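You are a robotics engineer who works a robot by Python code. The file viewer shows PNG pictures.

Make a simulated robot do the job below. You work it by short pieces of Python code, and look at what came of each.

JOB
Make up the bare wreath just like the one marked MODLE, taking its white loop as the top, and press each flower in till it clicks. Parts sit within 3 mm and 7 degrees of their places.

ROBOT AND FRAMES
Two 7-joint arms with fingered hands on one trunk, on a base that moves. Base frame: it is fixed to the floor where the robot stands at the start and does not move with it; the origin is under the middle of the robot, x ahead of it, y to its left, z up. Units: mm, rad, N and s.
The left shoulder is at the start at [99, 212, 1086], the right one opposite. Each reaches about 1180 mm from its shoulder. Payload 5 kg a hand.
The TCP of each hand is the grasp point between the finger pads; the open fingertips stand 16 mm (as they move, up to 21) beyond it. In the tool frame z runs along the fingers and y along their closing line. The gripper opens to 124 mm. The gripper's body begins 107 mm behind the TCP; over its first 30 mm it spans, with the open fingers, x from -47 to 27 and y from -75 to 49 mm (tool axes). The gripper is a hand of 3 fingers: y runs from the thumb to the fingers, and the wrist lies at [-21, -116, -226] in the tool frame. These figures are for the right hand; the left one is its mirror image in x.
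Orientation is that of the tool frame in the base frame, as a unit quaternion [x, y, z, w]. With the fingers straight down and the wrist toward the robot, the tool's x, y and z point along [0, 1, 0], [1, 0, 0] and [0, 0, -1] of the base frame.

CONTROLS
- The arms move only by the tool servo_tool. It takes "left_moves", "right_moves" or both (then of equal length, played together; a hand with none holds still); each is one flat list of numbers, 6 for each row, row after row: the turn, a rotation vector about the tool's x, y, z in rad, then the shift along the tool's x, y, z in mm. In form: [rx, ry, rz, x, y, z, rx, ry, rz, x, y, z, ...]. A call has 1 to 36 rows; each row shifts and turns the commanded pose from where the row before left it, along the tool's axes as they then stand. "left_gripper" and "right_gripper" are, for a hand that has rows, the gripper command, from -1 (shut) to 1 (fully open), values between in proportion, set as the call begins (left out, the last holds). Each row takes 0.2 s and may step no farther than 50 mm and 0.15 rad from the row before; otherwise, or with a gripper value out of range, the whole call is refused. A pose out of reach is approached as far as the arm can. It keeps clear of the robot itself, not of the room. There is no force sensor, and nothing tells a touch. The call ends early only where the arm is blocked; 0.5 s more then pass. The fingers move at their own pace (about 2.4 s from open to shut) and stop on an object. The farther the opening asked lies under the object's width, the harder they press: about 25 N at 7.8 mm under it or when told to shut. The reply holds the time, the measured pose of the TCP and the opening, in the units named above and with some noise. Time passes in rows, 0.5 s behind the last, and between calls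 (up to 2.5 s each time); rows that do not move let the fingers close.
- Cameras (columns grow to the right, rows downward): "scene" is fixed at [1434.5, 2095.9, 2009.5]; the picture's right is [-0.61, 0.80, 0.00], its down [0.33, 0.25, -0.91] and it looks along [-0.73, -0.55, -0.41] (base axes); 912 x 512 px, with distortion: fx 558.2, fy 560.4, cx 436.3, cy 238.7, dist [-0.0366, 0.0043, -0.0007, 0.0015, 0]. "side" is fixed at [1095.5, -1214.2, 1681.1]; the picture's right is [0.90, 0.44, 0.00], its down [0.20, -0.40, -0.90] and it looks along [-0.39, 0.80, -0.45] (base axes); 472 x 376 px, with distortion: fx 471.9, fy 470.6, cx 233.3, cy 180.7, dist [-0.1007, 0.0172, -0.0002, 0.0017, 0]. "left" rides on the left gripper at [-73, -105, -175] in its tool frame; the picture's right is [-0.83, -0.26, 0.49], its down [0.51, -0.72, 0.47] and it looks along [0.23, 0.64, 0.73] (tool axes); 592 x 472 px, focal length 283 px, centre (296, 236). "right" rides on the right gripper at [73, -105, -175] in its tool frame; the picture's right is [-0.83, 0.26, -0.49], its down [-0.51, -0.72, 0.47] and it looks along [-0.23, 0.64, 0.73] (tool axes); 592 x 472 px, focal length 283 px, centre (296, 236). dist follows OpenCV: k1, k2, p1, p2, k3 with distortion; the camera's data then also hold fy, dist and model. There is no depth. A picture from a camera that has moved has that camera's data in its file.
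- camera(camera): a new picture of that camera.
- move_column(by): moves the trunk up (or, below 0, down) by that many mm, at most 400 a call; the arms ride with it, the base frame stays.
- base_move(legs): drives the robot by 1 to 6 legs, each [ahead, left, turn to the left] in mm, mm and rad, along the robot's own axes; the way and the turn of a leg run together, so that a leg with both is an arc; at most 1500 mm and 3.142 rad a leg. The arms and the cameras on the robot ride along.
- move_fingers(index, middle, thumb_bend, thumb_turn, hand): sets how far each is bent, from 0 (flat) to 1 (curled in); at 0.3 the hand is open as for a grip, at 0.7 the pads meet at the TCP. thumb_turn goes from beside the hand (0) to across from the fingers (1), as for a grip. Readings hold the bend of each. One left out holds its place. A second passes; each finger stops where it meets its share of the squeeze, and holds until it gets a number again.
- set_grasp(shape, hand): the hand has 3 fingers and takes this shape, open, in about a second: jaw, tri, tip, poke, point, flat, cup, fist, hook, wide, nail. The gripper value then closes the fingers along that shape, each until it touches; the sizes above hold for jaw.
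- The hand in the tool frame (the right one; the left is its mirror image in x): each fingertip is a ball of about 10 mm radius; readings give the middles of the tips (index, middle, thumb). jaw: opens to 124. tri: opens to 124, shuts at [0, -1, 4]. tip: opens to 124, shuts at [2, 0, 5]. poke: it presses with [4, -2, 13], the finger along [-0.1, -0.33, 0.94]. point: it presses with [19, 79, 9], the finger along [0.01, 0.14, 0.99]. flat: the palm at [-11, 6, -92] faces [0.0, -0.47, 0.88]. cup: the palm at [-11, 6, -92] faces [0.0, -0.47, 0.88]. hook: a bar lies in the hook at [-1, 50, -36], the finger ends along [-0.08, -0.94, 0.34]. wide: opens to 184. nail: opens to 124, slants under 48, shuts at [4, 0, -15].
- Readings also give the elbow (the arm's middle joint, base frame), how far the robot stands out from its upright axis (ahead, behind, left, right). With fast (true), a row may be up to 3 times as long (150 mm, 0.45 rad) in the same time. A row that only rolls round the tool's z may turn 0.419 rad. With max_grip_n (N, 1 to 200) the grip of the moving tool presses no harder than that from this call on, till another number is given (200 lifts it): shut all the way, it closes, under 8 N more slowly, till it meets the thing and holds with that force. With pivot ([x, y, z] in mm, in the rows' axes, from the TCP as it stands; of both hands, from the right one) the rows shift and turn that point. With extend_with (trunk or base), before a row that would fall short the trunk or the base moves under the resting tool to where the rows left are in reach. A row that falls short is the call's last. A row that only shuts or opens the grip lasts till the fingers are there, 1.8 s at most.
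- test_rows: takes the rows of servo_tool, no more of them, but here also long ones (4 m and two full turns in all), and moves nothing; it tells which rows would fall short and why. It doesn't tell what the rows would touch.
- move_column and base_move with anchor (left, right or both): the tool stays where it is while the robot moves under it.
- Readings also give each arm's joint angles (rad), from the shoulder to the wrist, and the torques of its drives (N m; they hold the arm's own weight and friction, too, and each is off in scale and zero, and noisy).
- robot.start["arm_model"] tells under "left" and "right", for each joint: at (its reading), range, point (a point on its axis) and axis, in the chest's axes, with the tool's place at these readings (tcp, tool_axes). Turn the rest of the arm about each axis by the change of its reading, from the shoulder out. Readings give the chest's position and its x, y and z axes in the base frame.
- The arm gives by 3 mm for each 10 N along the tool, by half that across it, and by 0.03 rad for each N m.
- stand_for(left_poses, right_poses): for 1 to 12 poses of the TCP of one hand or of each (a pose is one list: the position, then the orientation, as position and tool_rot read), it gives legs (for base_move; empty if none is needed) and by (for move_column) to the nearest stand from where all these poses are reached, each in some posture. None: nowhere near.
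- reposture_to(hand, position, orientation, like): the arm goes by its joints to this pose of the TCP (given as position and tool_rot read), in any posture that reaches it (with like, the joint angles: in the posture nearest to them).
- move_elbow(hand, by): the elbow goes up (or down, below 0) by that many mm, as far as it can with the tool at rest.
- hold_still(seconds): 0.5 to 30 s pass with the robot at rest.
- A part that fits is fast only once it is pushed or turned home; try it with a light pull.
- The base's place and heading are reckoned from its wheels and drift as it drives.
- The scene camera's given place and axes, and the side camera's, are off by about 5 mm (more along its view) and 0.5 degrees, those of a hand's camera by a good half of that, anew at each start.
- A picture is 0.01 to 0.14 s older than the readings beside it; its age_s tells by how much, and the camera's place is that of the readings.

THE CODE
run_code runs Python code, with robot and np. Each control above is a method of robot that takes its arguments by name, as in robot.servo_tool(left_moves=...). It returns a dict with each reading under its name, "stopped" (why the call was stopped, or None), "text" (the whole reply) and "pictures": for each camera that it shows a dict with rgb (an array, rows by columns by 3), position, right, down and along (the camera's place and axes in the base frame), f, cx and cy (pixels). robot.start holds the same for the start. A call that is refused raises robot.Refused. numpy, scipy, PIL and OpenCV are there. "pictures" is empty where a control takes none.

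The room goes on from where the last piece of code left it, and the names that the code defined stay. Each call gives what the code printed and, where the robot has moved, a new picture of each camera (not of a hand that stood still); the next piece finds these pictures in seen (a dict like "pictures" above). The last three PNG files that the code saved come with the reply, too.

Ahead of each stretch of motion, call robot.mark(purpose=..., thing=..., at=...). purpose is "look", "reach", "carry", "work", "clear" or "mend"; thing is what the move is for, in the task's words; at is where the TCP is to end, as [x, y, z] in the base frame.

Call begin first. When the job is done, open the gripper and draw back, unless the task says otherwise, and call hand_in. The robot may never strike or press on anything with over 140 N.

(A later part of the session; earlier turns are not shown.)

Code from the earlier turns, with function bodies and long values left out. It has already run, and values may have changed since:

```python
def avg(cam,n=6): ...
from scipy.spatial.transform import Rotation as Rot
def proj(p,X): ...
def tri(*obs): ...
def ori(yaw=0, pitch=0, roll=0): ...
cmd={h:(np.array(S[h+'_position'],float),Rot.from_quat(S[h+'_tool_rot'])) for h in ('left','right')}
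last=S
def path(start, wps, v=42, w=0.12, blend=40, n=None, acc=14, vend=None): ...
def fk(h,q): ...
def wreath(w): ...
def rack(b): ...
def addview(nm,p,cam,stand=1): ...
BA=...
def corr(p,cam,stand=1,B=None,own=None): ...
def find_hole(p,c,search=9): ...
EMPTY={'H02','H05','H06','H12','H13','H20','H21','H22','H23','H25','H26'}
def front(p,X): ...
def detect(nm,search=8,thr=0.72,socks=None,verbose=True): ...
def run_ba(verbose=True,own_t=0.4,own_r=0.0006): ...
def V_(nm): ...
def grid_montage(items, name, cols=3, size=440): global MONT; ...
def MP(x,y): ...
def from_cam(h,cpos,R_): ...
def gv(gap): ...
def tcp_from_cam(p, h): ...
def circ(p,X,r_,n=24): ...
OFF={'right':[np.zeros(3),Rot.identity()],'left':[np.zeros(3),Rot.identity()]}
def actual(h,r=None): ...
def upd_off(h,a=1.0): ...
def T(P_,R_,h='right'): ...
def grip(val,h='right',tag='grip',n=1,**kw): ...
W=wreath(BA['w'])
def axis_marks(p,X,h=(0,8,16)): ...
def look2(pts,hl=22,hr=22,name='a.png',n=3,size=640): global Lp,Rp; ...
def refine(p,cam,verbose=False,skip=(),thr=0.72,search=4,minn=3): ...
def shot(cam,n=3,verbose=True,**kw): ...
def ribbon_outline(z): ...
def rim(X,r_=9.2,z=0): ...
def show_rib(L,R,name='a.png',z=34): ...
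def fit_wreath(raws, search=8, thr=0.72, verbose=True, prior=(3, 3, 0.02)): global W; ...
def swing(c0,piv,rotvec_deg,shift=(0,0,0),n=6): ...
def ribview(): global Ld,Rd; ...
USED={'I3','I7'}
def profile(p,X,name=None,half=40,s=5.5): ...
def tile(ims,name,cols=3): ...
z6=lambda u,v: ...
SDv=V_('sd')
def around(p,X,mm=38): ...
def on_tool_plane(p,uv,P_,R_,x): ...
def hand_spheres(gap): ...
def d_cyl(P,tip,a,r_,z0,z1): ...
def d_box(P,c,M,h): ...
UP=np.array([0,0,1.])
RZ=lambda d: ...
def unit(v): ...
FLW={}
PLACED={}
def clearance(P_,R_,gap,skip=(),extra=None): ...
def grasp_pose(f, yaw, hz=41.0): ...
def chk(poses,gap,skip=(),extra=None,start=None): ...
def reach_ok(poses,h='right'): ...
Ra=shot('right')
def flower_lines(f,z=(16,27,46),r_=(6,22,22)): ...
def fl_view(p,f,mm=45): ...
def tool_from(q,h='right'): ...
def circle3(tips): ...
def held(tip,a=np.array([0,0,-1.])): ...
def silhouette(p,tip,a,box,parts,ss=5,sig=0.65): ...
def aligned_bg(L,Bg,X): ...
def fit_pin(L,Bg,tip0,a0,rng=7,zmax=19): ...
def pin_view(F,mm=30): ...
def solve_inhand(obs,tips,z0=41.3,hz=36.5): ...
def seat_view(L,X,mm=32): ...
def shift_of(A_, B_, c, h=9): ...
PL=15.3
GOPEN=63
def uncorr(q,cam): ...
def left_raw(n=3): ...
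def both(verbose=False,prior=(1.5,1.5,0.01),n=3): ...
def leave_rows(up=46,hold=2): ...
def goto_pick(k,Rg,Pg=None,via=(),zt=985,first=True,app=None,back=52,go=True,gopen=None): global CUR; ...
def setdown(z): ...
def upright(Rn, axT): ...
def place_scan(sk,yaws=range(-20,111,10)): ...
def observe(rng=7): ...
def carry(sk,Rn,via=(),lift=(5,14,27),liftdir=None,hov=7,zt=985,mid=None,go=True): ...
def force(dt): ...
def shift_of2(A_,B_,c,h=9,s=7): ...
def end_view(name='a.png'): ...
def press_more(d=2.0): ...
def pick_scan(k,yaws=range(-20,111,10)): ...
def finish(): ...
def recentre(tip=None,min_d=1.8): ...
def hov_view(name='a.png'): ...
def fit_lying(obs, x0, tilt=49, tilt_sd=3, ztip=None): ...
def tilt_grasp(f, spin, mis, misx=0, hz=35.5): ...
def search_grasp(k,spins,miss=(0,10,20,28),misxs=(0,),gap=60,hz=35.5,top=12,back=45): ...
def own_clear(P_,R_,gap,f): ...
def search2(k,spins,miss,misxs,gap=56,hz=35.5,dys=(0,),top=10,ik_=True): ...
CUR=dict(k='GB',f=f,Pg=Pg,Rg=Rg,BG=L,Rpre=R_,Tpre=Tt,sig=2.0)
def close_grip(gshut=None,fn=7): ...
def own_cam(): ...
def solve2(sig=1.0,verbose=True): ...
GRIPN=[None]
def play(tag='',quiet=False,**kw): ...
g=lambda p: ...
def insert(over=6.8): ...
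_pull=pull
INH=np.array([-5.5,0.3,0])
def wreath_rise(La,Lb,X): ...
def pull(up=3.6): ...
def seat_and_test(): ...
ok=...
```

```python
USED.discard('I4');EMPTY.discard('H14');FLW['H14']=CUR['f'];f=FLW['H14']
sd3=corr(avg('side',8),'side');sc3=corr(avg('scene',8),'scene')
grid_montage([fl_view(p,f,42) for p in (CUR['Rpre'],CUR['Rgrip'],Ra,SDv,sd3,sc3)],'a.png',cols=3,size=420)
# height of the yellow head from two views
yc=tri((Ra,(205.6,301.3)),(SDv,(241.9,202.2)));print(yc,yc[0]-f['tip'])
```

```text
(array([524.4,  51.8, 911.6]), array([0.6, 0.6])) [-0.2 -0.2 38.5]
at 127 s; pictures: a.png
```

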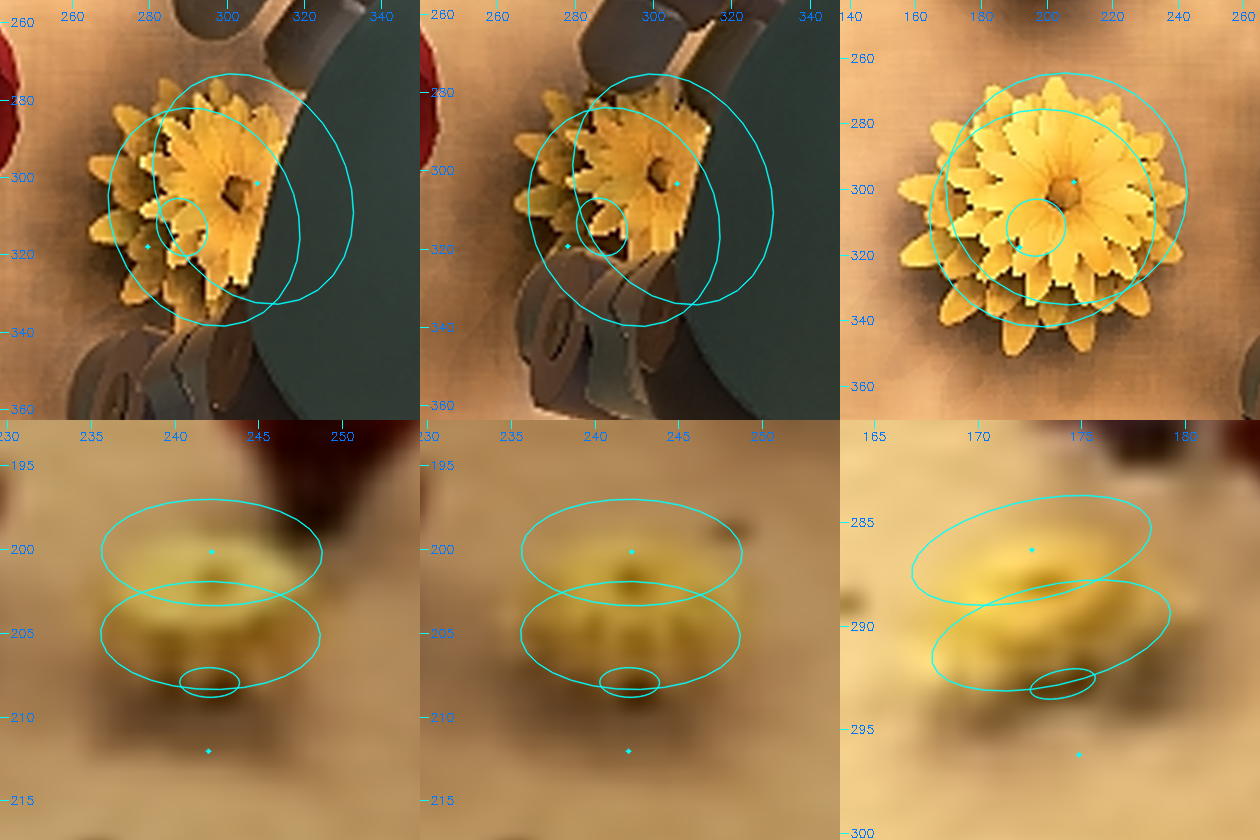

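```python
GZC=dict(yellow=35.7,grey=38.5,purple=38.0,red=40.0)
GZ=GZC['yellow']
def goto_pick(k,Rg,Pg=None,via=(),zt=985,first=True,app=None,back=52,go=True,gopen=None,hold=2,purpose='reach'):
    global CUR
    gopen=gopen or GOPEN
    f=FLW[k];gz=GZC[f['col']]
    if Pg is None: Pg=f['tip']+f['ax']*gz-Rg.apply(INH)
    app=UP if app is None else np.array(app,float)
    pre,top=leave_rows(max(zt-cmd['right'][0][2],40),hold) if first else ([],None)
    st=pre[-1] if pre else cmd['right']
    Pa=Pg+app*back
    wps=([top] if top else [])+list(via)
    a=wps[-1][0] if wps else st[0]
    if not via and np.linalg.norm((Pa-a)[:2])>120:
        d=unit(np.r_[(a-Pa)[:2],0]);m=Pa+d*45;m[2]=max(Pa[2]+12,zt-5);wps.append((m,Rg))
    wps+=[T(Pa,Rg),T(Pg,Rg)]
    pr=pre+path(st,wps,blend=26,acc=24 if pre else 14,vend=8)
    c=chk(pr[len(pre):],gopen,skip=(k,'rack'),start=st);c2=min(own_clear(*p,gopen,f) for p in pr)
    c0=chk(pre,gopen,skip=(CUR.get('sk'),'sockets')) if pre else None
    ok=reach_ok(pr);print(k,'rows',len(pr),'leave',c0,'clear',c,'own %.1f'%c2,ok)
    if not(ok and go and c[0]>1.5 and (c0 is None or c0[0]>0)): return False
    robot.mark(purpose=purpose,thing=f['col']+' flower',at=Pg.tolist())
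    r=play('at '+k,quiet=True,right=pr,right_gripper=gv(gopen))
    L,R_=both();Tt=tool_from(R_)
    CUR=dict(k=k,f=f,Pg=Pg,Rg=Rg,BG=L,Rpre=R_,Tpre=Tt,gz=gz)
    print(' off target',Tt[0]-Pg,'elbow',r['right_elbow'],'q',np.round(r['right_joint angles'],2).tolist(),'t',r['time_s'])
    return True
def recentre(tip=None,min_d=2.5,min_z=1.6):
    f=CUR['f'];Tt=CUR['Tpre'];d=CUR['Pg']-Tt[0]
    if tip is not None: d=d+np.array(tip)-f['tip'];f['tip']=np.array(tip,float)
    if np.linalg.norm(d[:2])>min_d or abs(d[2])>min_z:
        print(' recentre by',d);c0=cmd['right'];d=d*np.array([.85,.85,.7]);play('centre',quiet=True,right=[(c0[0]+d*t,c0[1]) for t in(.7,1)])
_cg=close_grip
def close_grip(gshut=None,fn=7):
    ok=_cg(gshut,fn);tips=np.array(last['right_fingertips']);h=(tips-CUR['tip0'])@CUR['ax0'];print(' finger heights on flower',h)
    return ok and abs(tips[0,1]-tips[1,1])<4
OFF['right']=[np.array([-0.2,-0.5,-0.5]),Rot.identity()]
if goto_pick('H14',ori(80),hold=0,purpose='mend'):
    recentre()
    ok=close_grip(fn=23);print(ok)
    grid_montage([fl_view(CUR['Rpre'],CUR['f'],45),fl_view(CUR['Rgrip'],CUR['f'],45)],'a.png',cols=2,size=400)
```

```text
H14 rows 17 leave (11.9, 'ribbon', 0) clear (25.2, 'H03', 14) own 8.6 True
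 wreath [575.2 548.2] 6.89 moved [0.4 0.5]
 off target [-1.4  1.4 -1.1] elbow [185.3, -349.0, 1082.5] q [2.13, 1.19, -1.4, 1.96, 1.98, -1.16, -0.67] t 130.8
 wreath [575.2 548.3] 6.87 moved [0. 0.]
 gap 42.0 circle [-8.9 -0.4] 32.9 tip in tool [-7.  -0.2 34.6] tips [[8.7, 27.4, 5.4], [-16.6, 31.6, 5.6], [1.3, -31.7, 3.0]] t 132.0
 in hand: tip [-7.4 -0.2 34.6] sd [0.9 0.9 1.3] axis*57 [ -1.5  -0.2 -57.3] cost 0.3
 finger heights on flower [29.2 28.9 31.7]
False
at 132 s; pictures: scene, right, side, a.png
```

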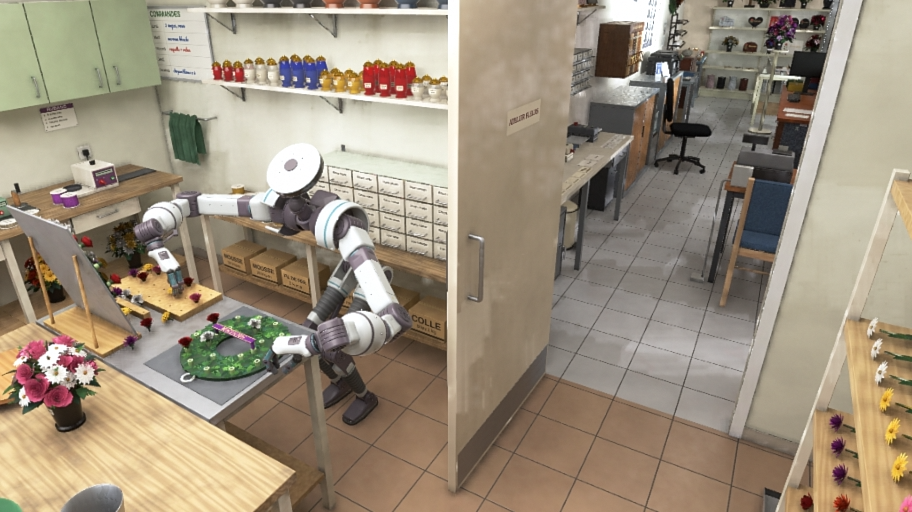

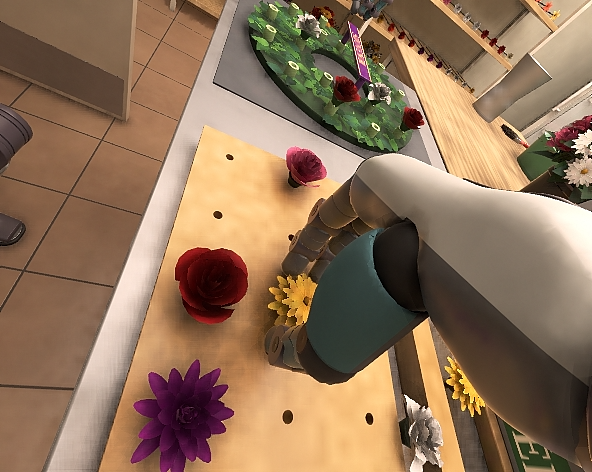

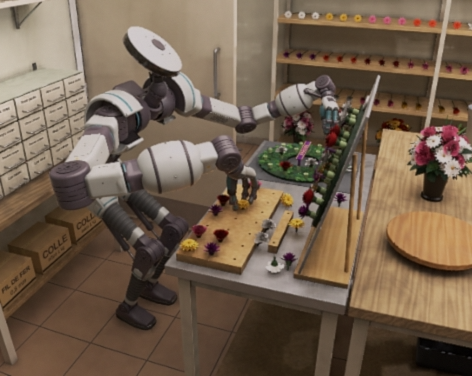

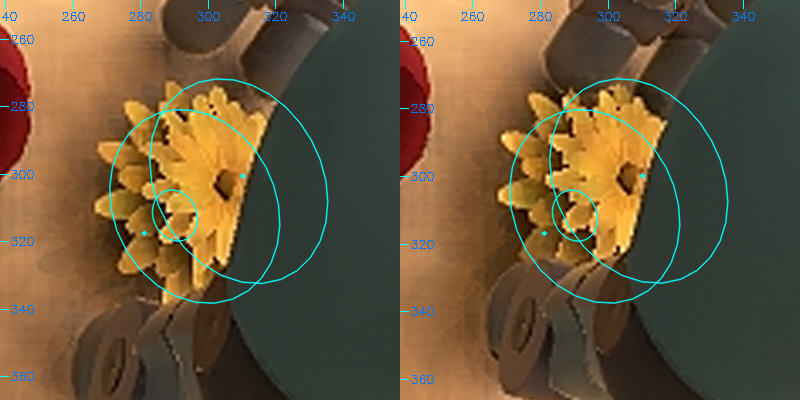

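```python
_fp=fit_pin
def observe(rng=7):
    L,R_=both();Tt=tool_from(R_);tw=Tt[0]+Tt[1].apply(CUR['tipT']);aw=Tt[1].apply(CUR['axT'])
    # how much of the pin the fingers leave in sight
    S_=hand_spheres(43);P=Tt[0]+Tt[1].apply(S_[:,:3]);zv=19
    for z in range(2,20):
        q=tw+aw*z;v=unit(L['position']-q);w=P-q;t=w@v;d=np.linalg.norm(w-np.outer(t,v),axis=1)-S_[:,3]
        if (d[t>0]<2).any(): zv=z;break
    F=fit_pin(L,CUR['BG'],tw,aw,rng=rng,zmax=max(zv,7))
    if zv<13: F['ax']=aw
    print(' pin fit',F['x'],'q %.2f'%F['q'],'visible',zv,'head shift px',shift_of2(CUR['Rgrip'],R_,(293,302),9))
    CUR['obs'].append((F,Tt));CUR['tipT'],CUR['axT']=solve2(sig=CUR.get('sig',1.0));CUR.update(Th=Tt,Lh=L,Rh=R_,F=F)
    return F
ok=carry('I4',ori(80));print(ok,last['right_fingertips'])
hov_view()
```

```text
I4 rows 18 clear (8.6, 'ribbon', 14) True
right at [531.5 464.  933.4] err [ 1.4  0.6 -1.3] rot err(base,deg) [0.21, -0.02, -0.32] gap 40.4 t 136.1 stopped None
 gap 40.4 elbow [416.9, -81.8, 1121.4] q [2.264, 0.426, -1.506, 1.824, 1.618, -0.998, 0.016]
 wreath [575.3 547.6] 6.82 moved [ 0.1 -0.7]
 pin fit [-0.5  2.   6. ] q 0.59 visible 8 head shift px [0.8 1.1]
 in hand: tip [-7.9 -0.3 33.1] sd [0.5 0.8 0.7] axis*57 [ -1.3  -0.1 -57.3] cost 1.5
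 tip - socket [1.1 1.1 8. ] axis*57 [-0.1 -0.  57.3]
True [[7.8, 27.7, 4.6], [-16.6, 31.6, 5.6], [-0.5, -32.1, 3.2]]
at 136 s; pictures: scene, right, side, a.png
```

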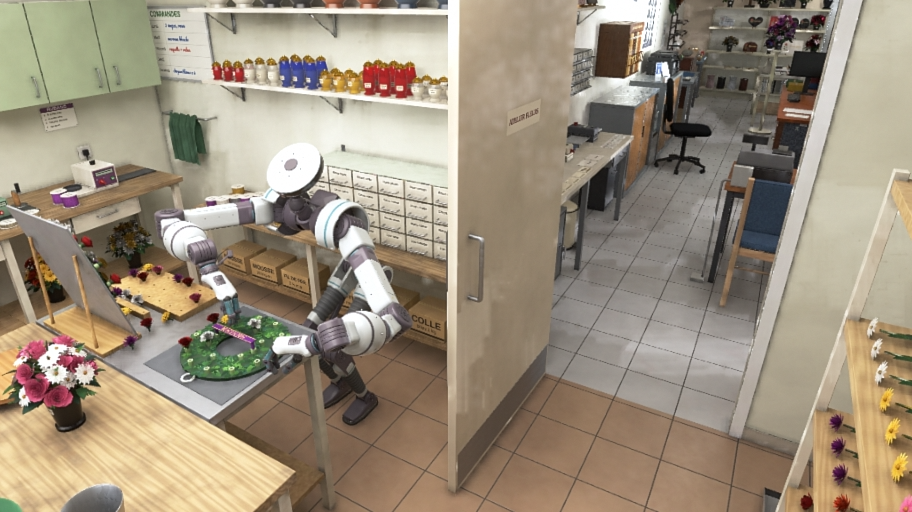

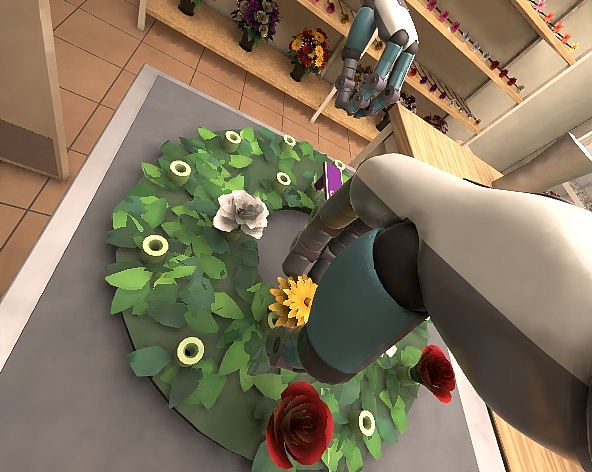

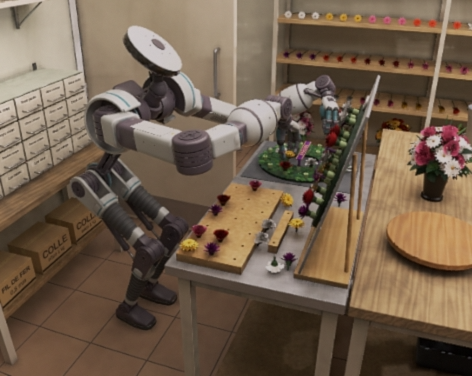

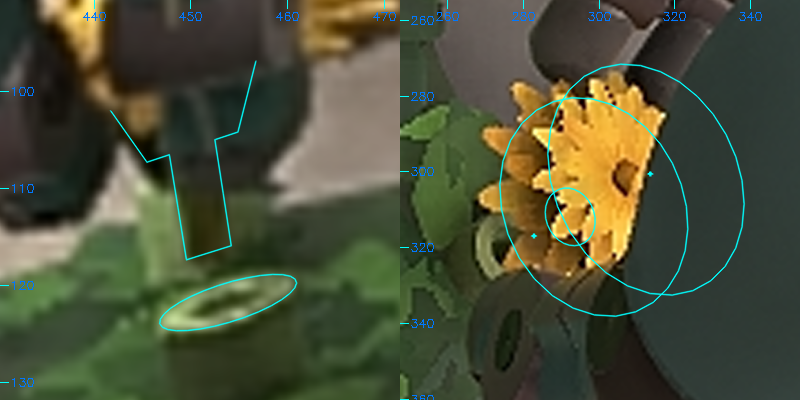

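```python
Tt=CUR['Th'];e=Tt[0]+Tt[1].apply(CUR['tipT'])-W['I4']
cl=[clearance(Tt[0]-e-UP*PL,Tt[1],g,skip=('sockets',)) for g in (42,54,63)];print(cl)
def seat_and_test(over=6.8):
    ok=insert(over) or (CUR['give']>2.8 and over<6 and abs((CUR['Tp'][0]+CUR['Tp'][1].apply(CUR['tipT'])-W[CUR['sk']])[2]+PL)<2)
    if ok:
        a,b=pull();ok=b>0.9
    end_view();print('fast' if ok else 'CHECK');return ok
if cl[0][0]>0: seat_and_test(5.6)
```

```text
[(3.7016507603338002, 'ribbon'), (2.3222733041751624, 'ribbon'), (1.297296916083333, 'ribbon')]
 wreath [575.3 548.1] 6.79 moved [-0.   0.5]
 pressed: tip - socket [  0.4  -0.  -15.5] give 5.3 force [ 3.3 -1.5 11.5] gap 41.9 flower slip px [0.3 0.6]
 pull: flower rose 1.7 mm, wreath beside it rose 0.9 mm own view of wreath moved px [-1.4 -1.4] force [-1.  -0.5 -3.3]
 wreath near it rose 1.2 (3 patches)
fast
at 140 s; pictures: scene, right, side, a.png
```

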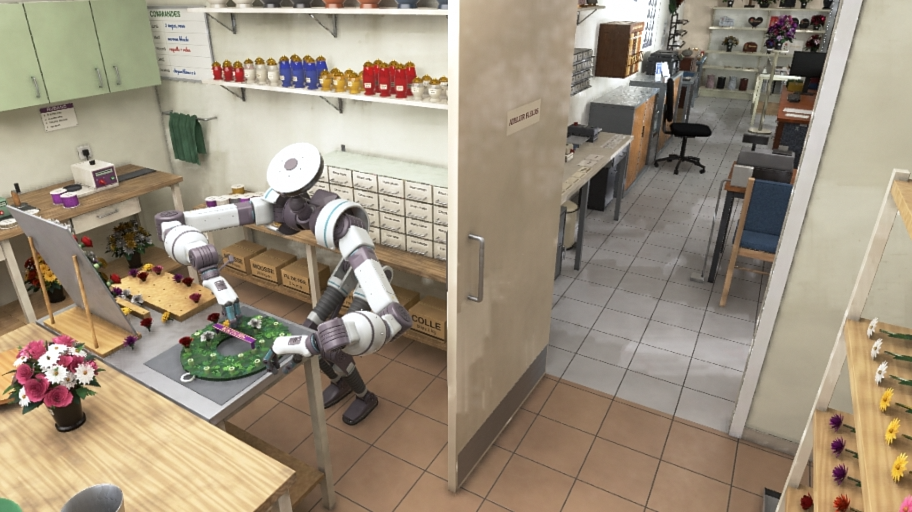

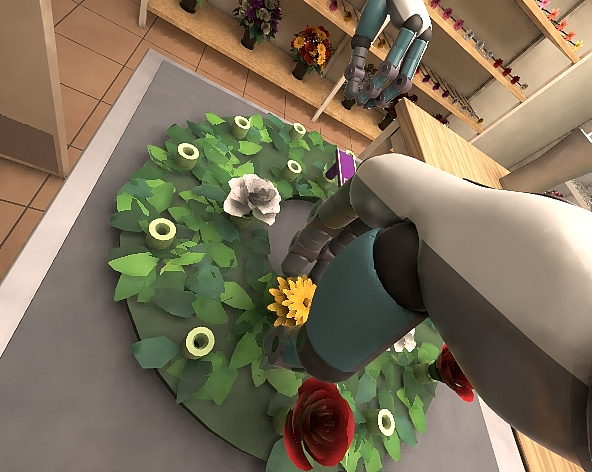

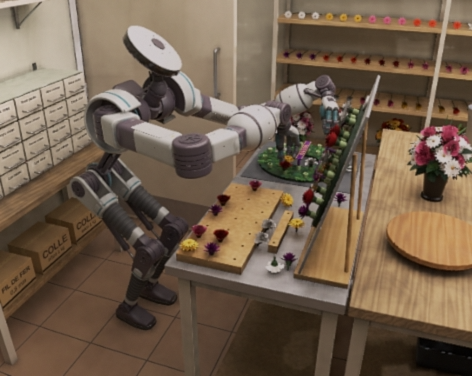

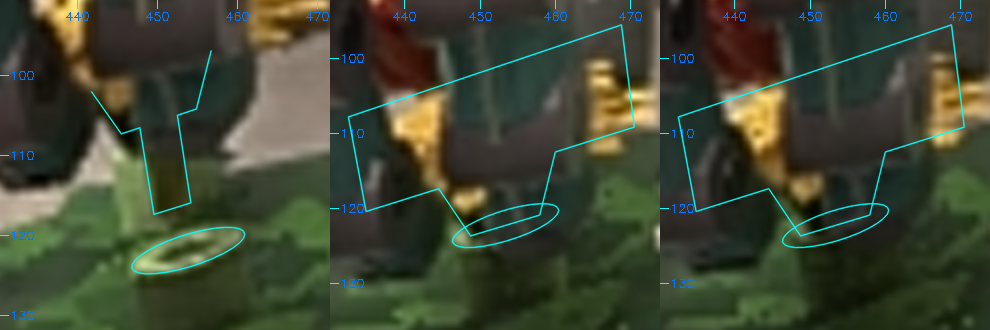

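```python
PLACED['I4']='yellow';GZC['yellow']=37.0
def place_scan(sk,yaws=range(-20,111,10),gz=38,gap=58):
    return [round(clearance(W[sk]-UP*PL-ori(y).apply([-6,0.6,gz]),ori(y),gap,skip=('sockets',))[0]) for y in yaws]
def pick_scan(k,yaws=range(-20,111,10),gap=58):
    f=FLW[k];return [round(clearance(f['tip']+UP*GZC[f['col']]-ori(y).apply(INH),ori(y),gap,skip=(k,'rack'))[0]) for y in yaws]
print('   ',list(range(-20,111,10)))
for k in ('H03','H04','H10','H11','H00','RA'): print(k,pick_scan(k))
for sk in('O3','O5','O6','O1','I1','I6','I8'): print(sk,place_scan(sk))
finish()
if goto_pick('H03',ori(20),gopen=57):
    recentre()
    ok=close_grip(fn=23);print(ok)
    grid_montage([fl_view(CUR['Rpre'],CUR['f'],45),fl_view(CUR['Rgrip'],CUR['f'],45),seat_view(CUR['BG'],W['I4'])],'a.png',cols=3,size=330)
```

```text
[-20, -10, 0, 10, 20, 30, 40, 50, 60, 70, 80, 90, 100, 110]
H03 [24, 32, 34, 33, 26, 19, 11, 4, -4, -8, -9, -7, -7, -8]
H04 [20, 27, 34, 36, 36, 36, 30, 23, 15, 8, 2, -3, -5, -5]
H10 [8, 2, -3, -5, -5, -2, 3, 4, -4, -8, -9, -7, -7, -8]
H11 [8, 2, -2, -5, -5, -2, 4, 10, 15, 8, 2, -3, -5, -5]
H00 [-8, -9, -8, -8, -8, -7, -3, 3, -4, -8, -9, -8, -8, -8]
RA [1, 0, 1, 1, 0, 1, 3, 10, 13, 16, 14, 7, -13, -32]
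O3 [18, 13, 6, 1, 0, 1, 2, 1, -4, -7, -6, -5, -6, -6]
O5 [2, 1, -4, -7, -6, -5, -6, -6, -3, 3, 11, 18, 26, 32]
O6 [17, 9, 1, -4, -7, -6, -5, -6, -6, -3, 3, 11, 19, 26]
O1 [39, 39, 39, 39, 34, 26, 19, 13, 8, 6, 6, 8, 13, 19]
I1 [33, 30, 27, 26, 26, 27, 30, 24, 20, 17, 17, 20, 24, 30]
I6 [-10, -10, -10, -10, -10, -10, -10, -5, 1, 7, 14, 20, 24, 19]
I8 [-4, -9, -9, -9, -9, -9, -9, -9, -7, -1, 5, 13, 20, 13]
H03 rows 21 leave (3.2, 'ribbon', 0) clear (11.5, 'ribbon', 0) own 5.9 True
 wreath [574.5 548.7] 6.51 moved [-0.8  0.7]
 off target [-2.1  1.8 -0.9] elbow [45.1, -392.5, 1100.4] q [2.23, 1.48, -1.5, 2.34, 1.3, -1.09, 0.59] t 145.7
 recentre by [ 2.1 -1.8  0.9]
 wreath [574.4 548.7] 6.51 moved [-0. -0.]
 gap 43.0 circle [-7.5  0.5] 33.1 tip in tool [-6.4  0.7 37.6] tips [[8.7, 29.3, 4.3], [-16.5, 32.3, 4.9], [0.4, -31.6, 2.4]] t 147.5
 in hand: tip [-6.6  0.7 37.6] sd [0.9 0.9 1.3] axis*57 [ -0.8  -0.2 -57.3] cost 0.2
 finger heights on flower [33.4 32.7 35.2]
True
at 148 s; pictures: scene, right, side, a.png
```

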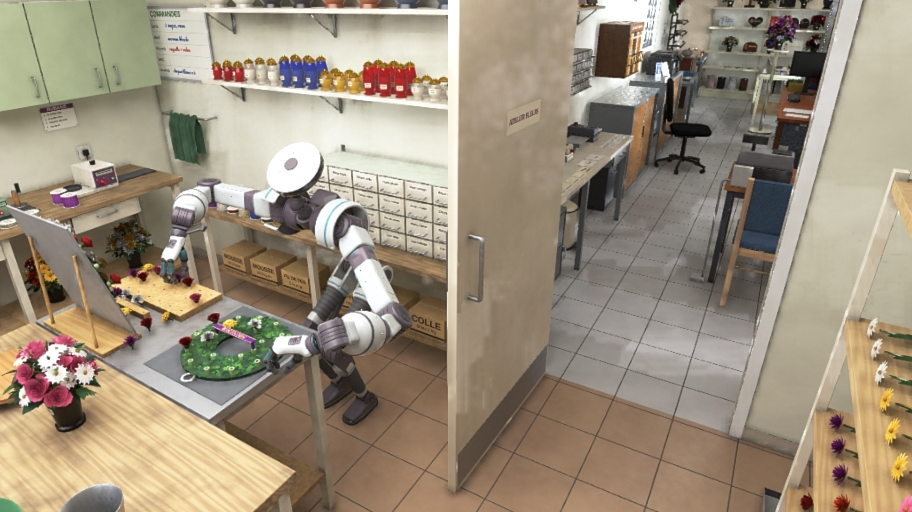

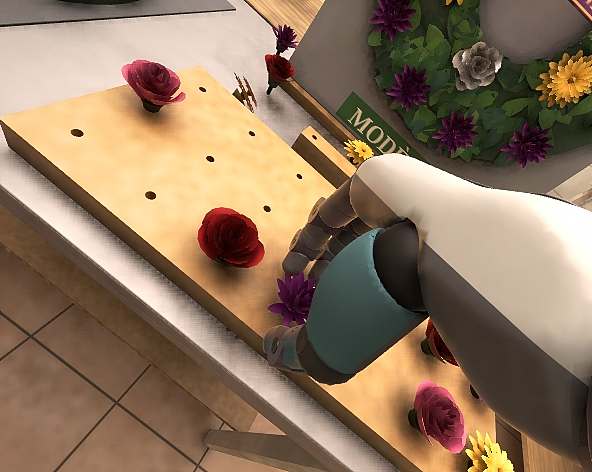

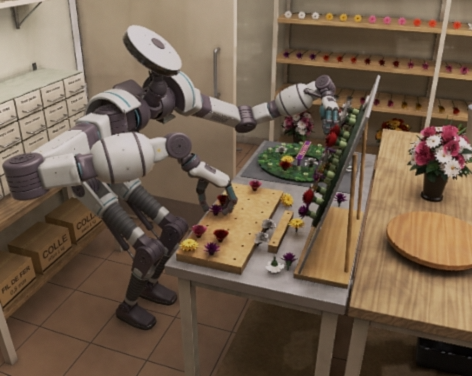

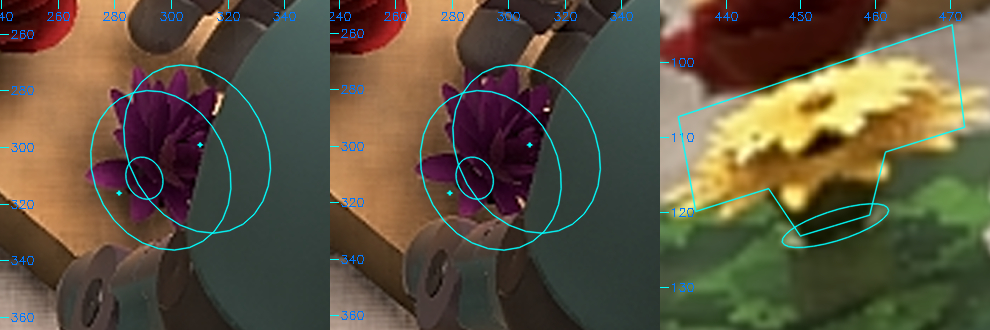

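```python
OFF_PICK=np.array([-0.9,0.3,-1.0]);OFF_PLACE=np.array([0.6,-0.1,-0.5])
_gp=goto_pick;_ca=carry
def goto_pick(*a,**k): OFF['right'][0]=OFF_PICK.copy();return _gp(*a,**k)
def carry(*a,**k): OFF['right'][0]=OFF_PLACE.copy();return _ca(*a,**k)
ok=carry('O5',ori(88))
if ok: seat_and_test(6.3)
else: hov_view()
```

```text
O5 rows 19 clear (18.5, 'rack', 0) True
right at [468.8 425.3 939.3] err [1.4 1.7 1.4] rot err(base,deg) [0.2, -0.05, -0.29] gap 43.0 t 151.7 stopped None
 gap 43.0 elbow [398.5, -127.2, 1126.0] q [2.269, 0.524, -1.497, 1.979, 1.707, -1.004, -0.08]
 wreath [574.8 548.7] 6.56 moved [ 0.4 -0. ]
 pin fit [0.5 1.8 0.3] q 0.18 visible 19 head shift px [0.5 0.2]
 in hand: tip [-6.2  0.3 36.3] sd [0.4 0.9 0.7] axis*57 [ -1.5  -0.5 -57.3] cost 1.3
 tip - socket [-0.6  1.3  7.1] axis*57 [ 0.6 -0.4 57.3]
 wreath [574.  548.2] 6.48 moved [-0.8 -0.5]
 pressed: tip - socket [ -0.   -0.4 -15.8] give 5.8 force [ 1.6 -0.8  8.1] gap 42.6 flower slip px [ 1.  -0.2]
 pull: flower rose 3.1 mm, wreath beside it rose 2.6 mm own view of wreath moved px [-0.3  0.5] force [ 1.8  2.1 -6.4]
 wreath near it rose 2.1 (6 patches)
fast
at 155 s; pictures: scene, right, side, a.png
```

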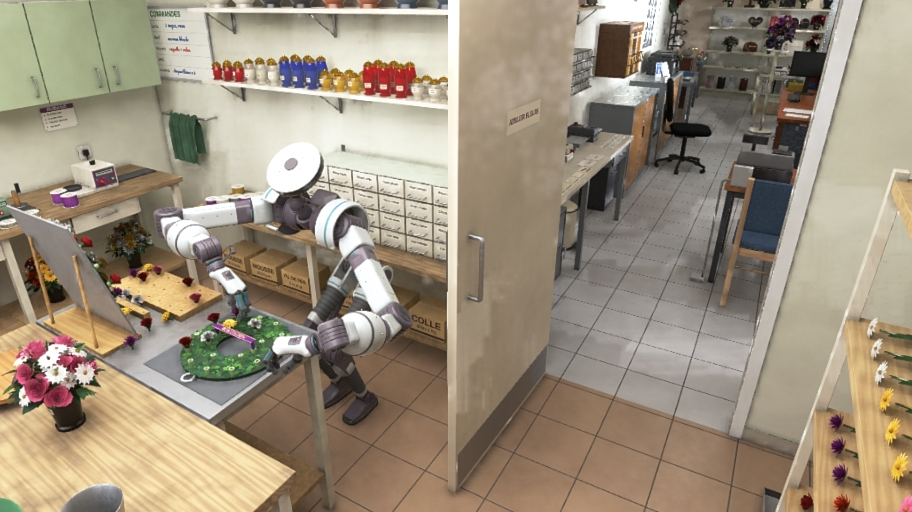

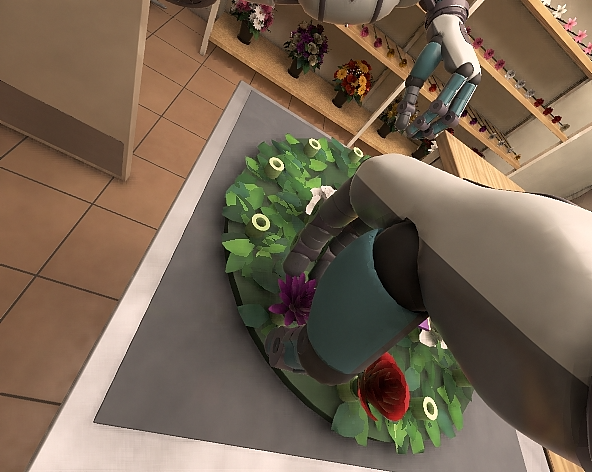

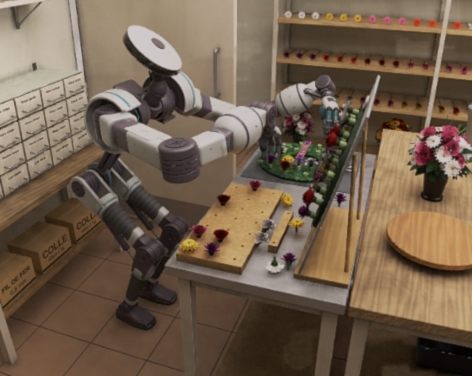

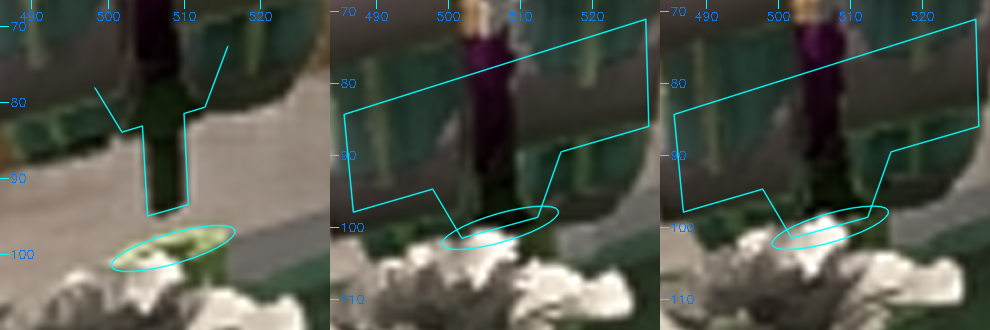

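```python
def cycle(k,Rpick,sk,Rplace,gopen=58,fn=23,over=6.3,sig=1.0,**kw):
    finish()
    if not goto_pick(k,Rpick,gopen=gopen,**kw): return False
    return cycle2(sk,Rplace,fn,over,sig)
def cycle2(sk,Rplace,fn=23,over=6.3,sig=1.0,**kw):
    CUR['sig']=sig;recentre()
    if not close_grip(fn=fn):
        grid_montage([fl_view(CUR['Rpre'],CUR['f'],45),fl_view(CUR['Rgrip'],CUR['f'],45)],'a.png',cols=2,size=400);return False
    if fn<23: GRIPN[0]=23
    if not carry(sk,Rplace,**kw):
        if 'Th' in CUR: hov_view()
        return False
    return seat_and_test(over)
cycle('H11',ori(57),'I1',ori(35))
```

```text
H11 rows 23 leave (17.6, 'I4', 0) clear (15.8, 'O5', 0) own 6.3 True
 wreath [574.4 548.7] 6.54 moved [0.4 0.6]
 off target [-2.2  0.6  0.1] elbow [76.6, -385.2, 1092.9] q [2.08, 1.42, -1.36, 1.78, 1.97, -1.16, -0.69] t 161.0
 wreath [574.5 548.6] 6.53 moved [ 0.1 -0.2]
 gap 43.9 circle [-7.7  0.5] 32.8 tip in tool [-7.9  1.  40.4] tips [[8.4, 29.1, 3.4], [-14.9, 32.5, 4.1], [-0.2, -31.5, 2.8]] t 162.3
 in hand: tip [-7.8  0.9 40.4] sd [0.9 0.9 1.3] axis*57 [  0.2  -0.7 -57.3] cost 0.0
 finger heights on flower [36.9 36.2 37.6]
I1 rows 26 clear (17.6, 'rack', 0) True
right at [664.4 565.6 941.5] err [1.1 0.1 0.7] rot err(base,deg) [0.25, -0.08, -0.28] gap 43.0 t 167.9 stopped None
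 gap 43.0 elbow [445.4, 60.3, 1153.7] q [2.325, 0.122, -1.588, 1.447, 1.25, -1.117, 0.826]
 wreath [575.1 548.9] 6.54 moved [0.6 0.3]
 pin fit [-0.8  0.5 -2.2] q 0.26 visible 19 head shift px [1.  0.5]
 in hand: tip [-8.   1.6 39.9] sd [0.9 0.4 0.7] axis*57 [  0.3  -0.9 -57.3] cost 0.5
 tip - socket [-0.4 -0.4  7.8] axis*57 [-0.2 -0.3 57.3]
 wreath [574.9 549.2] 6.50 moved [-0.3  0.3]
 pressed: tip - socket [ -0.6   0.5 -15.3] give 6.3 force [-4.5 -2.6 10.8] gap 43.0 flower slip px [0.1 0.5]
 pull: flower rose 3.1 mm, wreath beside it rose 3.0 mm own view of wreath moved px [-0.8  0.2] force [-1.5 -0.1 -5.3]
 wreath near it rose 3.0 (10 patches)
fast
at 171 s; pictures: scene, right, side, a.png
```

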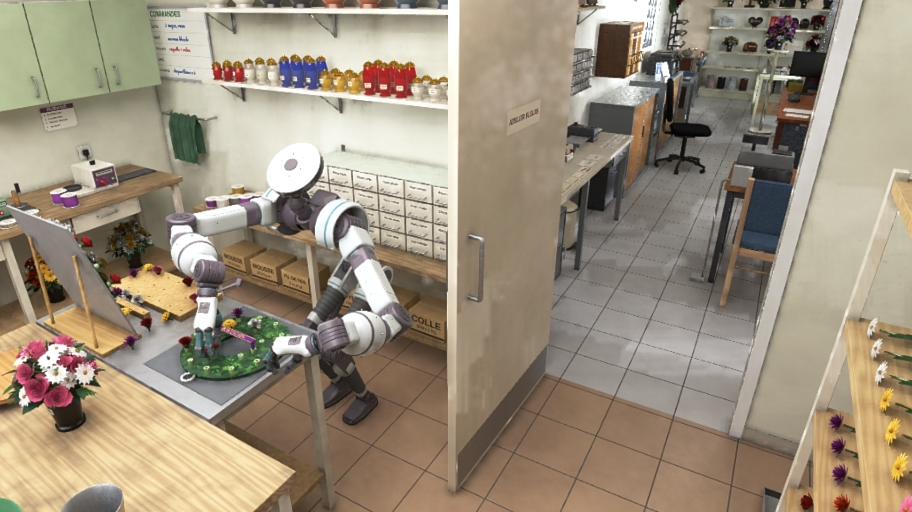

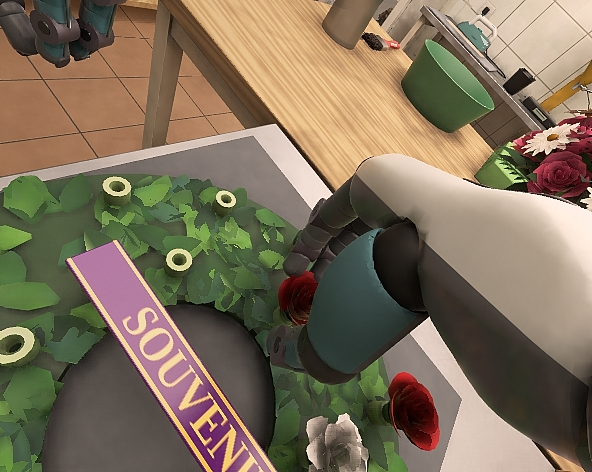

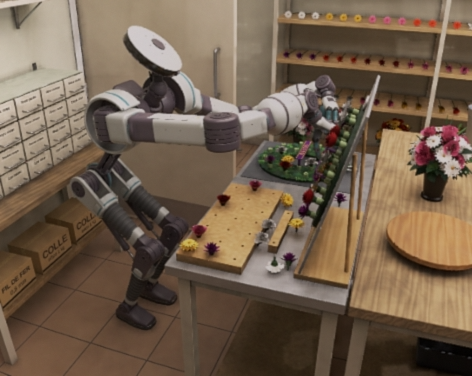

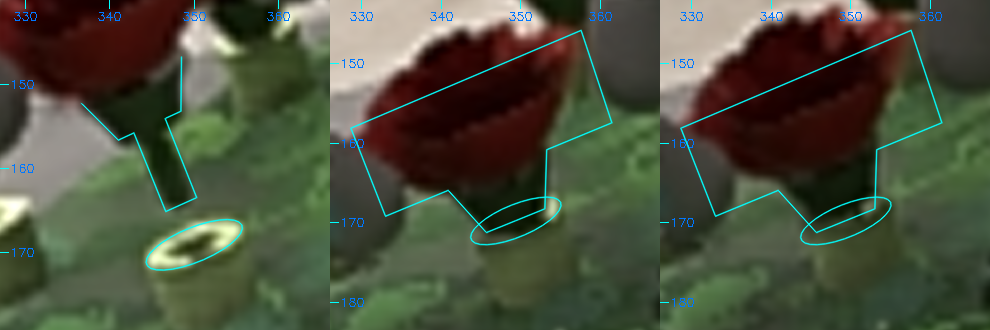

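```python
OFF_PICK=np.array([-2.3,0.6,-1.0])
print(pick_scan('H10'),place_scan('O6'))
cycle('H10',ori(78),'O6',ori(98))
```

```text
[8, 2, -3, -5, -5, -2, 3, 10, 17, 24, 32, 31, 24, 18] [8, 9, 1, -4, -7, -6, -5, -6, -6, -3, 3, 11, 19, 13]
H10 rows 28 leave (28.6, 'ribbon', 0) clear (17.0, 'I1', 0) own 6.5 True
 wreath [575.9 549. ] 6.64 moved [ 1.1 -0.2]
 off target [-0.7 -0.5 -0.9] elbow [108.3, -374.9, 1082.6] q [2.09, 1.35, -1.35, 1.51, 2.14, -1.45, -1.2] t 178.4
 wreath [576.3 548.8] 6.64 moved [ 0.4 -0.3]
 gap 42.0 circle [-5.   0.6] 32.8 tip in tool [-6.1  1.  37.7] tips [[8.7, 30.5, 5.1], [-15.7, 31.7, 5.0], [0.7, -31.7, 3.4]] t 179.8
 in hand: tip [-5.9  0.9 37.7] sd [0.9 0.9 1.3] axis*57 [  1.   -0.4 -57.3] cost 0.1
 finger heights on flower [32.6 32.7 34.3]
O6 rows 26 clear (18.3, 'rack', 0) True
right at [421.6 489.8 936.6] err [-0.6  1.1 -1.5] rot err(base,deg) [0.12, -0.0, -0.21] gap 42.0 t 185.4 stopped None
 gap 42.0 elbow [427.3, -60.8, 1123.4] q [2.262, 0.38, -1.491, 1.939, 1.777, -1.016, -0.162]
 wreath [575.6 548.7] 6.60 moved [-0.7 -0. ]
 pin fit [-1.9  1.   0.5] q 0.41 visible 11 head shift px [0.8 0. ]
 in hand: tip [-7.5  0.4 36.9] sd [0.4 0.8 0.7] axis*57 [  0.1  -0.7 -57.3] cost 2.1
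 tip - socket [ 0.1 -0.3  5.7] axis*57 [ 0.7 -0.2 57.3]
 wreath [576.4 549.5] 6.65 moved [0.8 0.8]
 pressed: tip - socket [ -1.   -0.6 -15.1] give 6.5 force [-0.1 -4.7 11.6] gap 42.1 flower slip px [-0.6 -0.2]
 pull: flower rose 5.8 mm, wreath beside it rose 3.7 mm own view of wreath moved px [-3.   3.9] force [ 0.9 -0.  -2.5]
 wreath near it rose 3.6 (10 patches)
fast
at 189 s; pictures: scene, right, side, a.png
```

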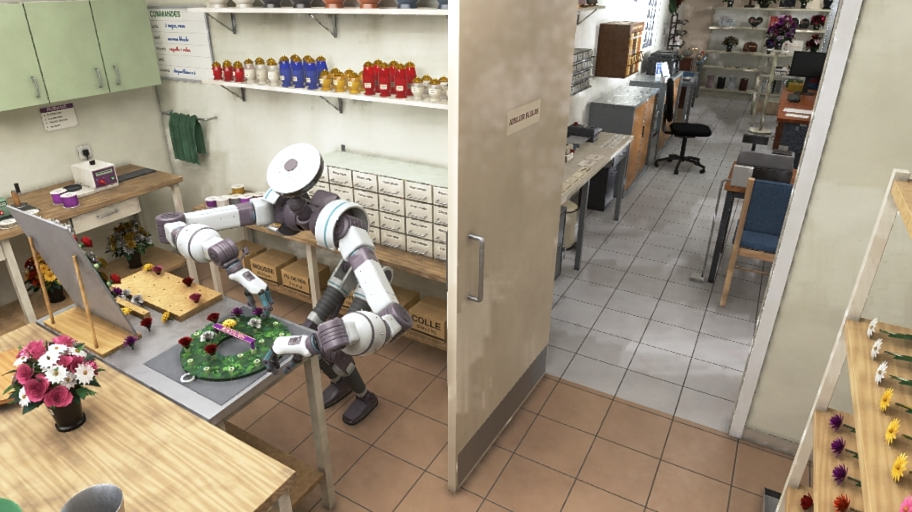

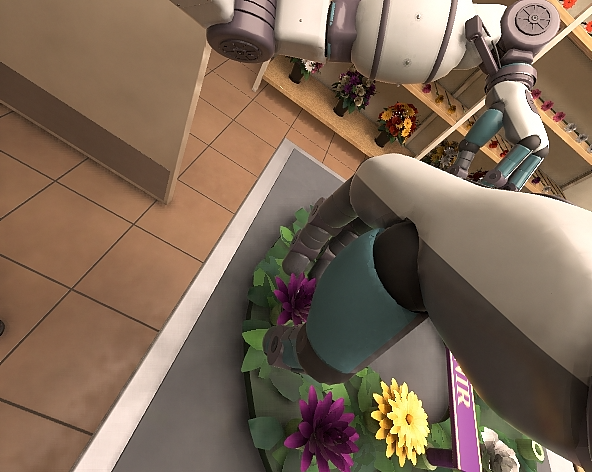

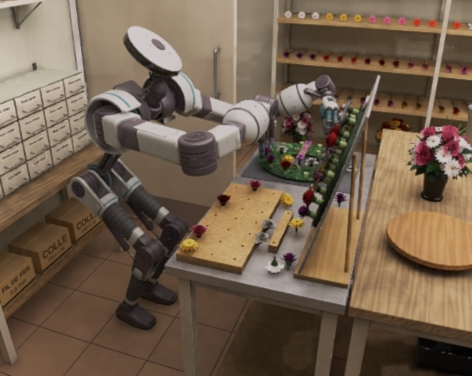

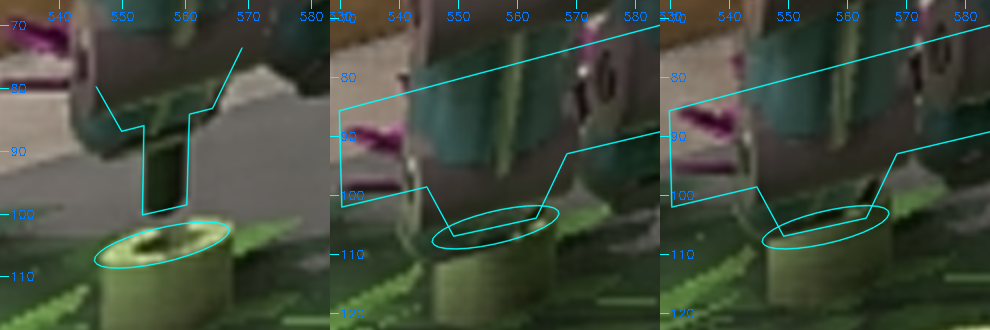

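```python
print(pick_scan('H00'),place_scan('O3',yaws=range(-40,21,5)))
prev=CUR['sk']
cycle('H00',ori(15),'O3',ori(-16),over=6.0)
grid_montage([seat_view(CUR['BG'],W[k]) for k in ('O5','O6','I1')],'b.png',cols=3,size=330)
```

```text
[24, 32, 33, 33, 26, 19, 11, 3, -4, -8, -9, -8, -8, -8] [7, 9, 12, 15, 18, 16, 13, 9, 6, 3, 1, 0, 0]
H00 rows 27 leave (17.1, 'I5', 0) clear (16.6, 'O6', 0) own 4.5 True
 wreath [575.7 549.3] 6.59 moved [-0.7 -0.3]
 off target [-0.2  0.2 -2.4] elbow [-45.3, -396.5, 1091.4] q [2.27, 1.68, -1.55, 2.02, 1.54, -1.02, 0.1] t 195.8
 recentre by [ 0.2 -0.2  2.4]
 wreath [576.  549.2] 6.58 moved [ 0.2 -0.1]
 gap 43.8 circle [-6.4  1.1] 32.1 tip in tool [-6.1  0.9 37.5] tips [[8.6, 29.5, 5.2], [-15.1, 32.0, 4.4], [-0.4, -30.4, 3.5]] t 197.8
 in hand: tip [-6.2  0.9 37.5] sd [0.9 0.9 1.3] axis*57 [ -0.4   0.2 -57.3] cost 0.2
 finger heights on flower [32.3 33.1 34.1]
O3 rows 24 clear (19.1, 'rack', 0) True
right at [634.5 409.1 936.8] err [-0.3  1.7 -1. ] rot err(base,deg) [0.3, -0.13, 0.15] gap 31.7 t 203.1 stopped None
 gap 31.7 elbow [430.6, -16.2, 1160.9] q [2.34, 0.284, -1.599, 1.745, 1.068, -1.663, 1.709]
 wreath [576.5 549.8] 6.64 moved [0.6 0.6]
 pin fit [-19.9  28.5  71.6] q 0.74 visible 19 head shift px [2.6 1.1]
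 in hand: tip [ 0.5 13.3 19.6] sd [0.7 0.5 0.7] axis*57 [ -2.1 -28.3 -49.8] cost 515.6
 tip - socket [11.8  4.5 24.2] axis*57 [-28.    5.7  49.7]
at 203 s; pictures: scene, right, side, a.png, b.png
```

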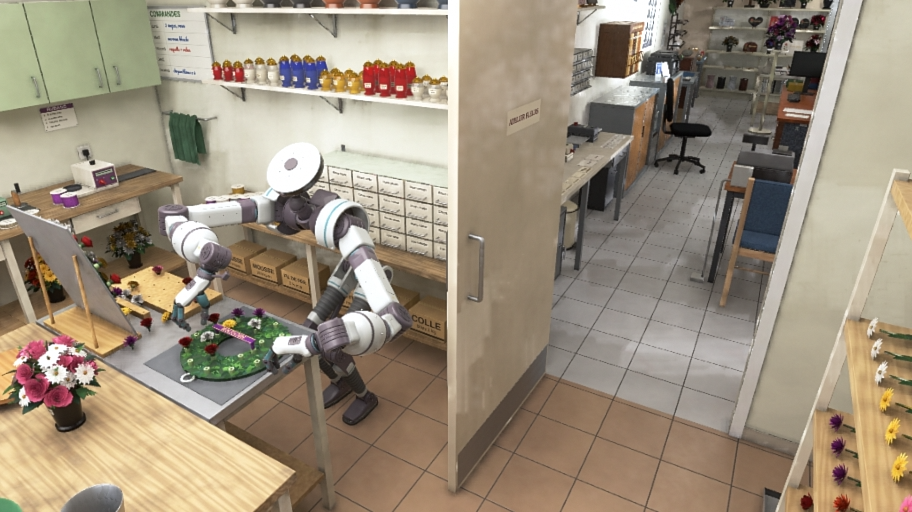

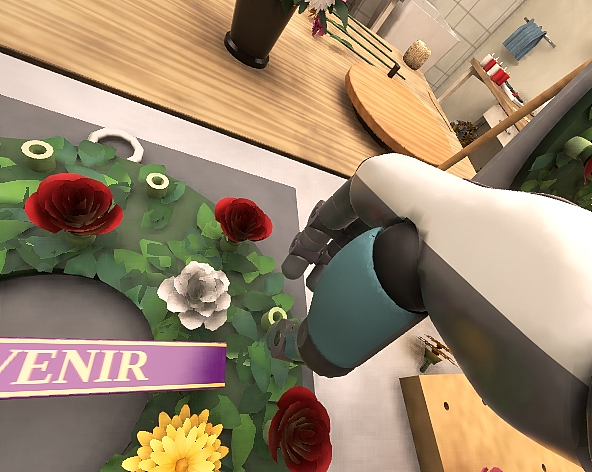

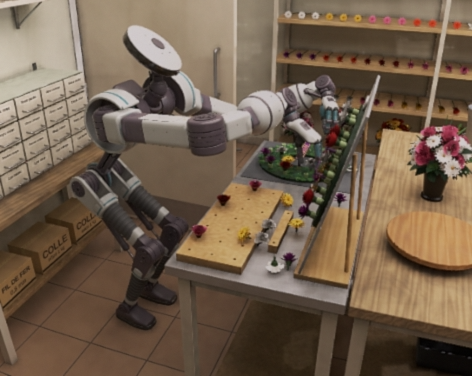

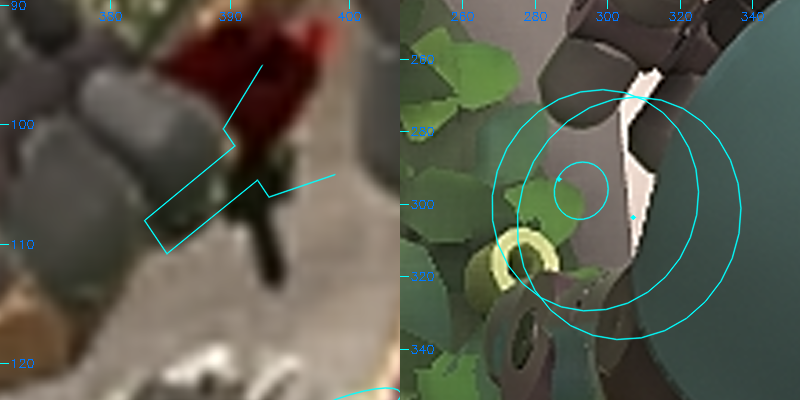

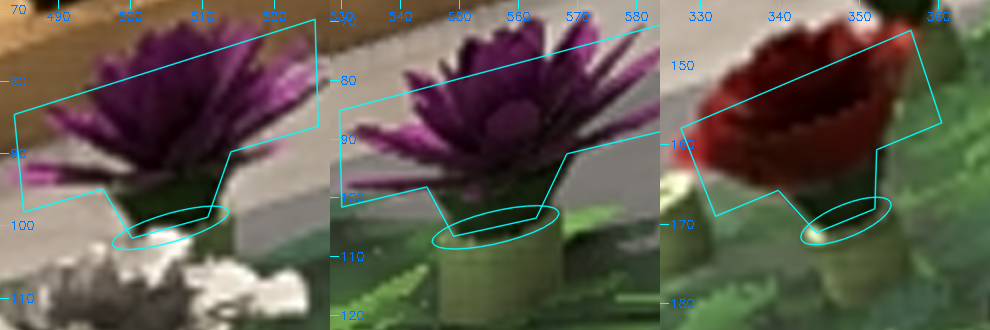

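```python
USED.discard('O3');GZC.update(yellow=33.3,grey=36.8,purple=37.5)
sd3=corr(avg('side',10),'side');sc3=corr(avg('scene',10),'scene');L,R_=both(n=5)
Xn=tri((sd3,(244,236)),(sc3,(133,286)));print(Xn)
grid_montage([around(p,Xn[0],45) for p in (sd3,sc3,L)],'a.png',cols=3,size=450)
```

```text
wreath [576.5 549.8] 6.64 moved [0. 0.]
(array([ 609.6, -118.3,  901.1]), array([0.1, 0.1]))
at 203 s; pictures: a.png
```

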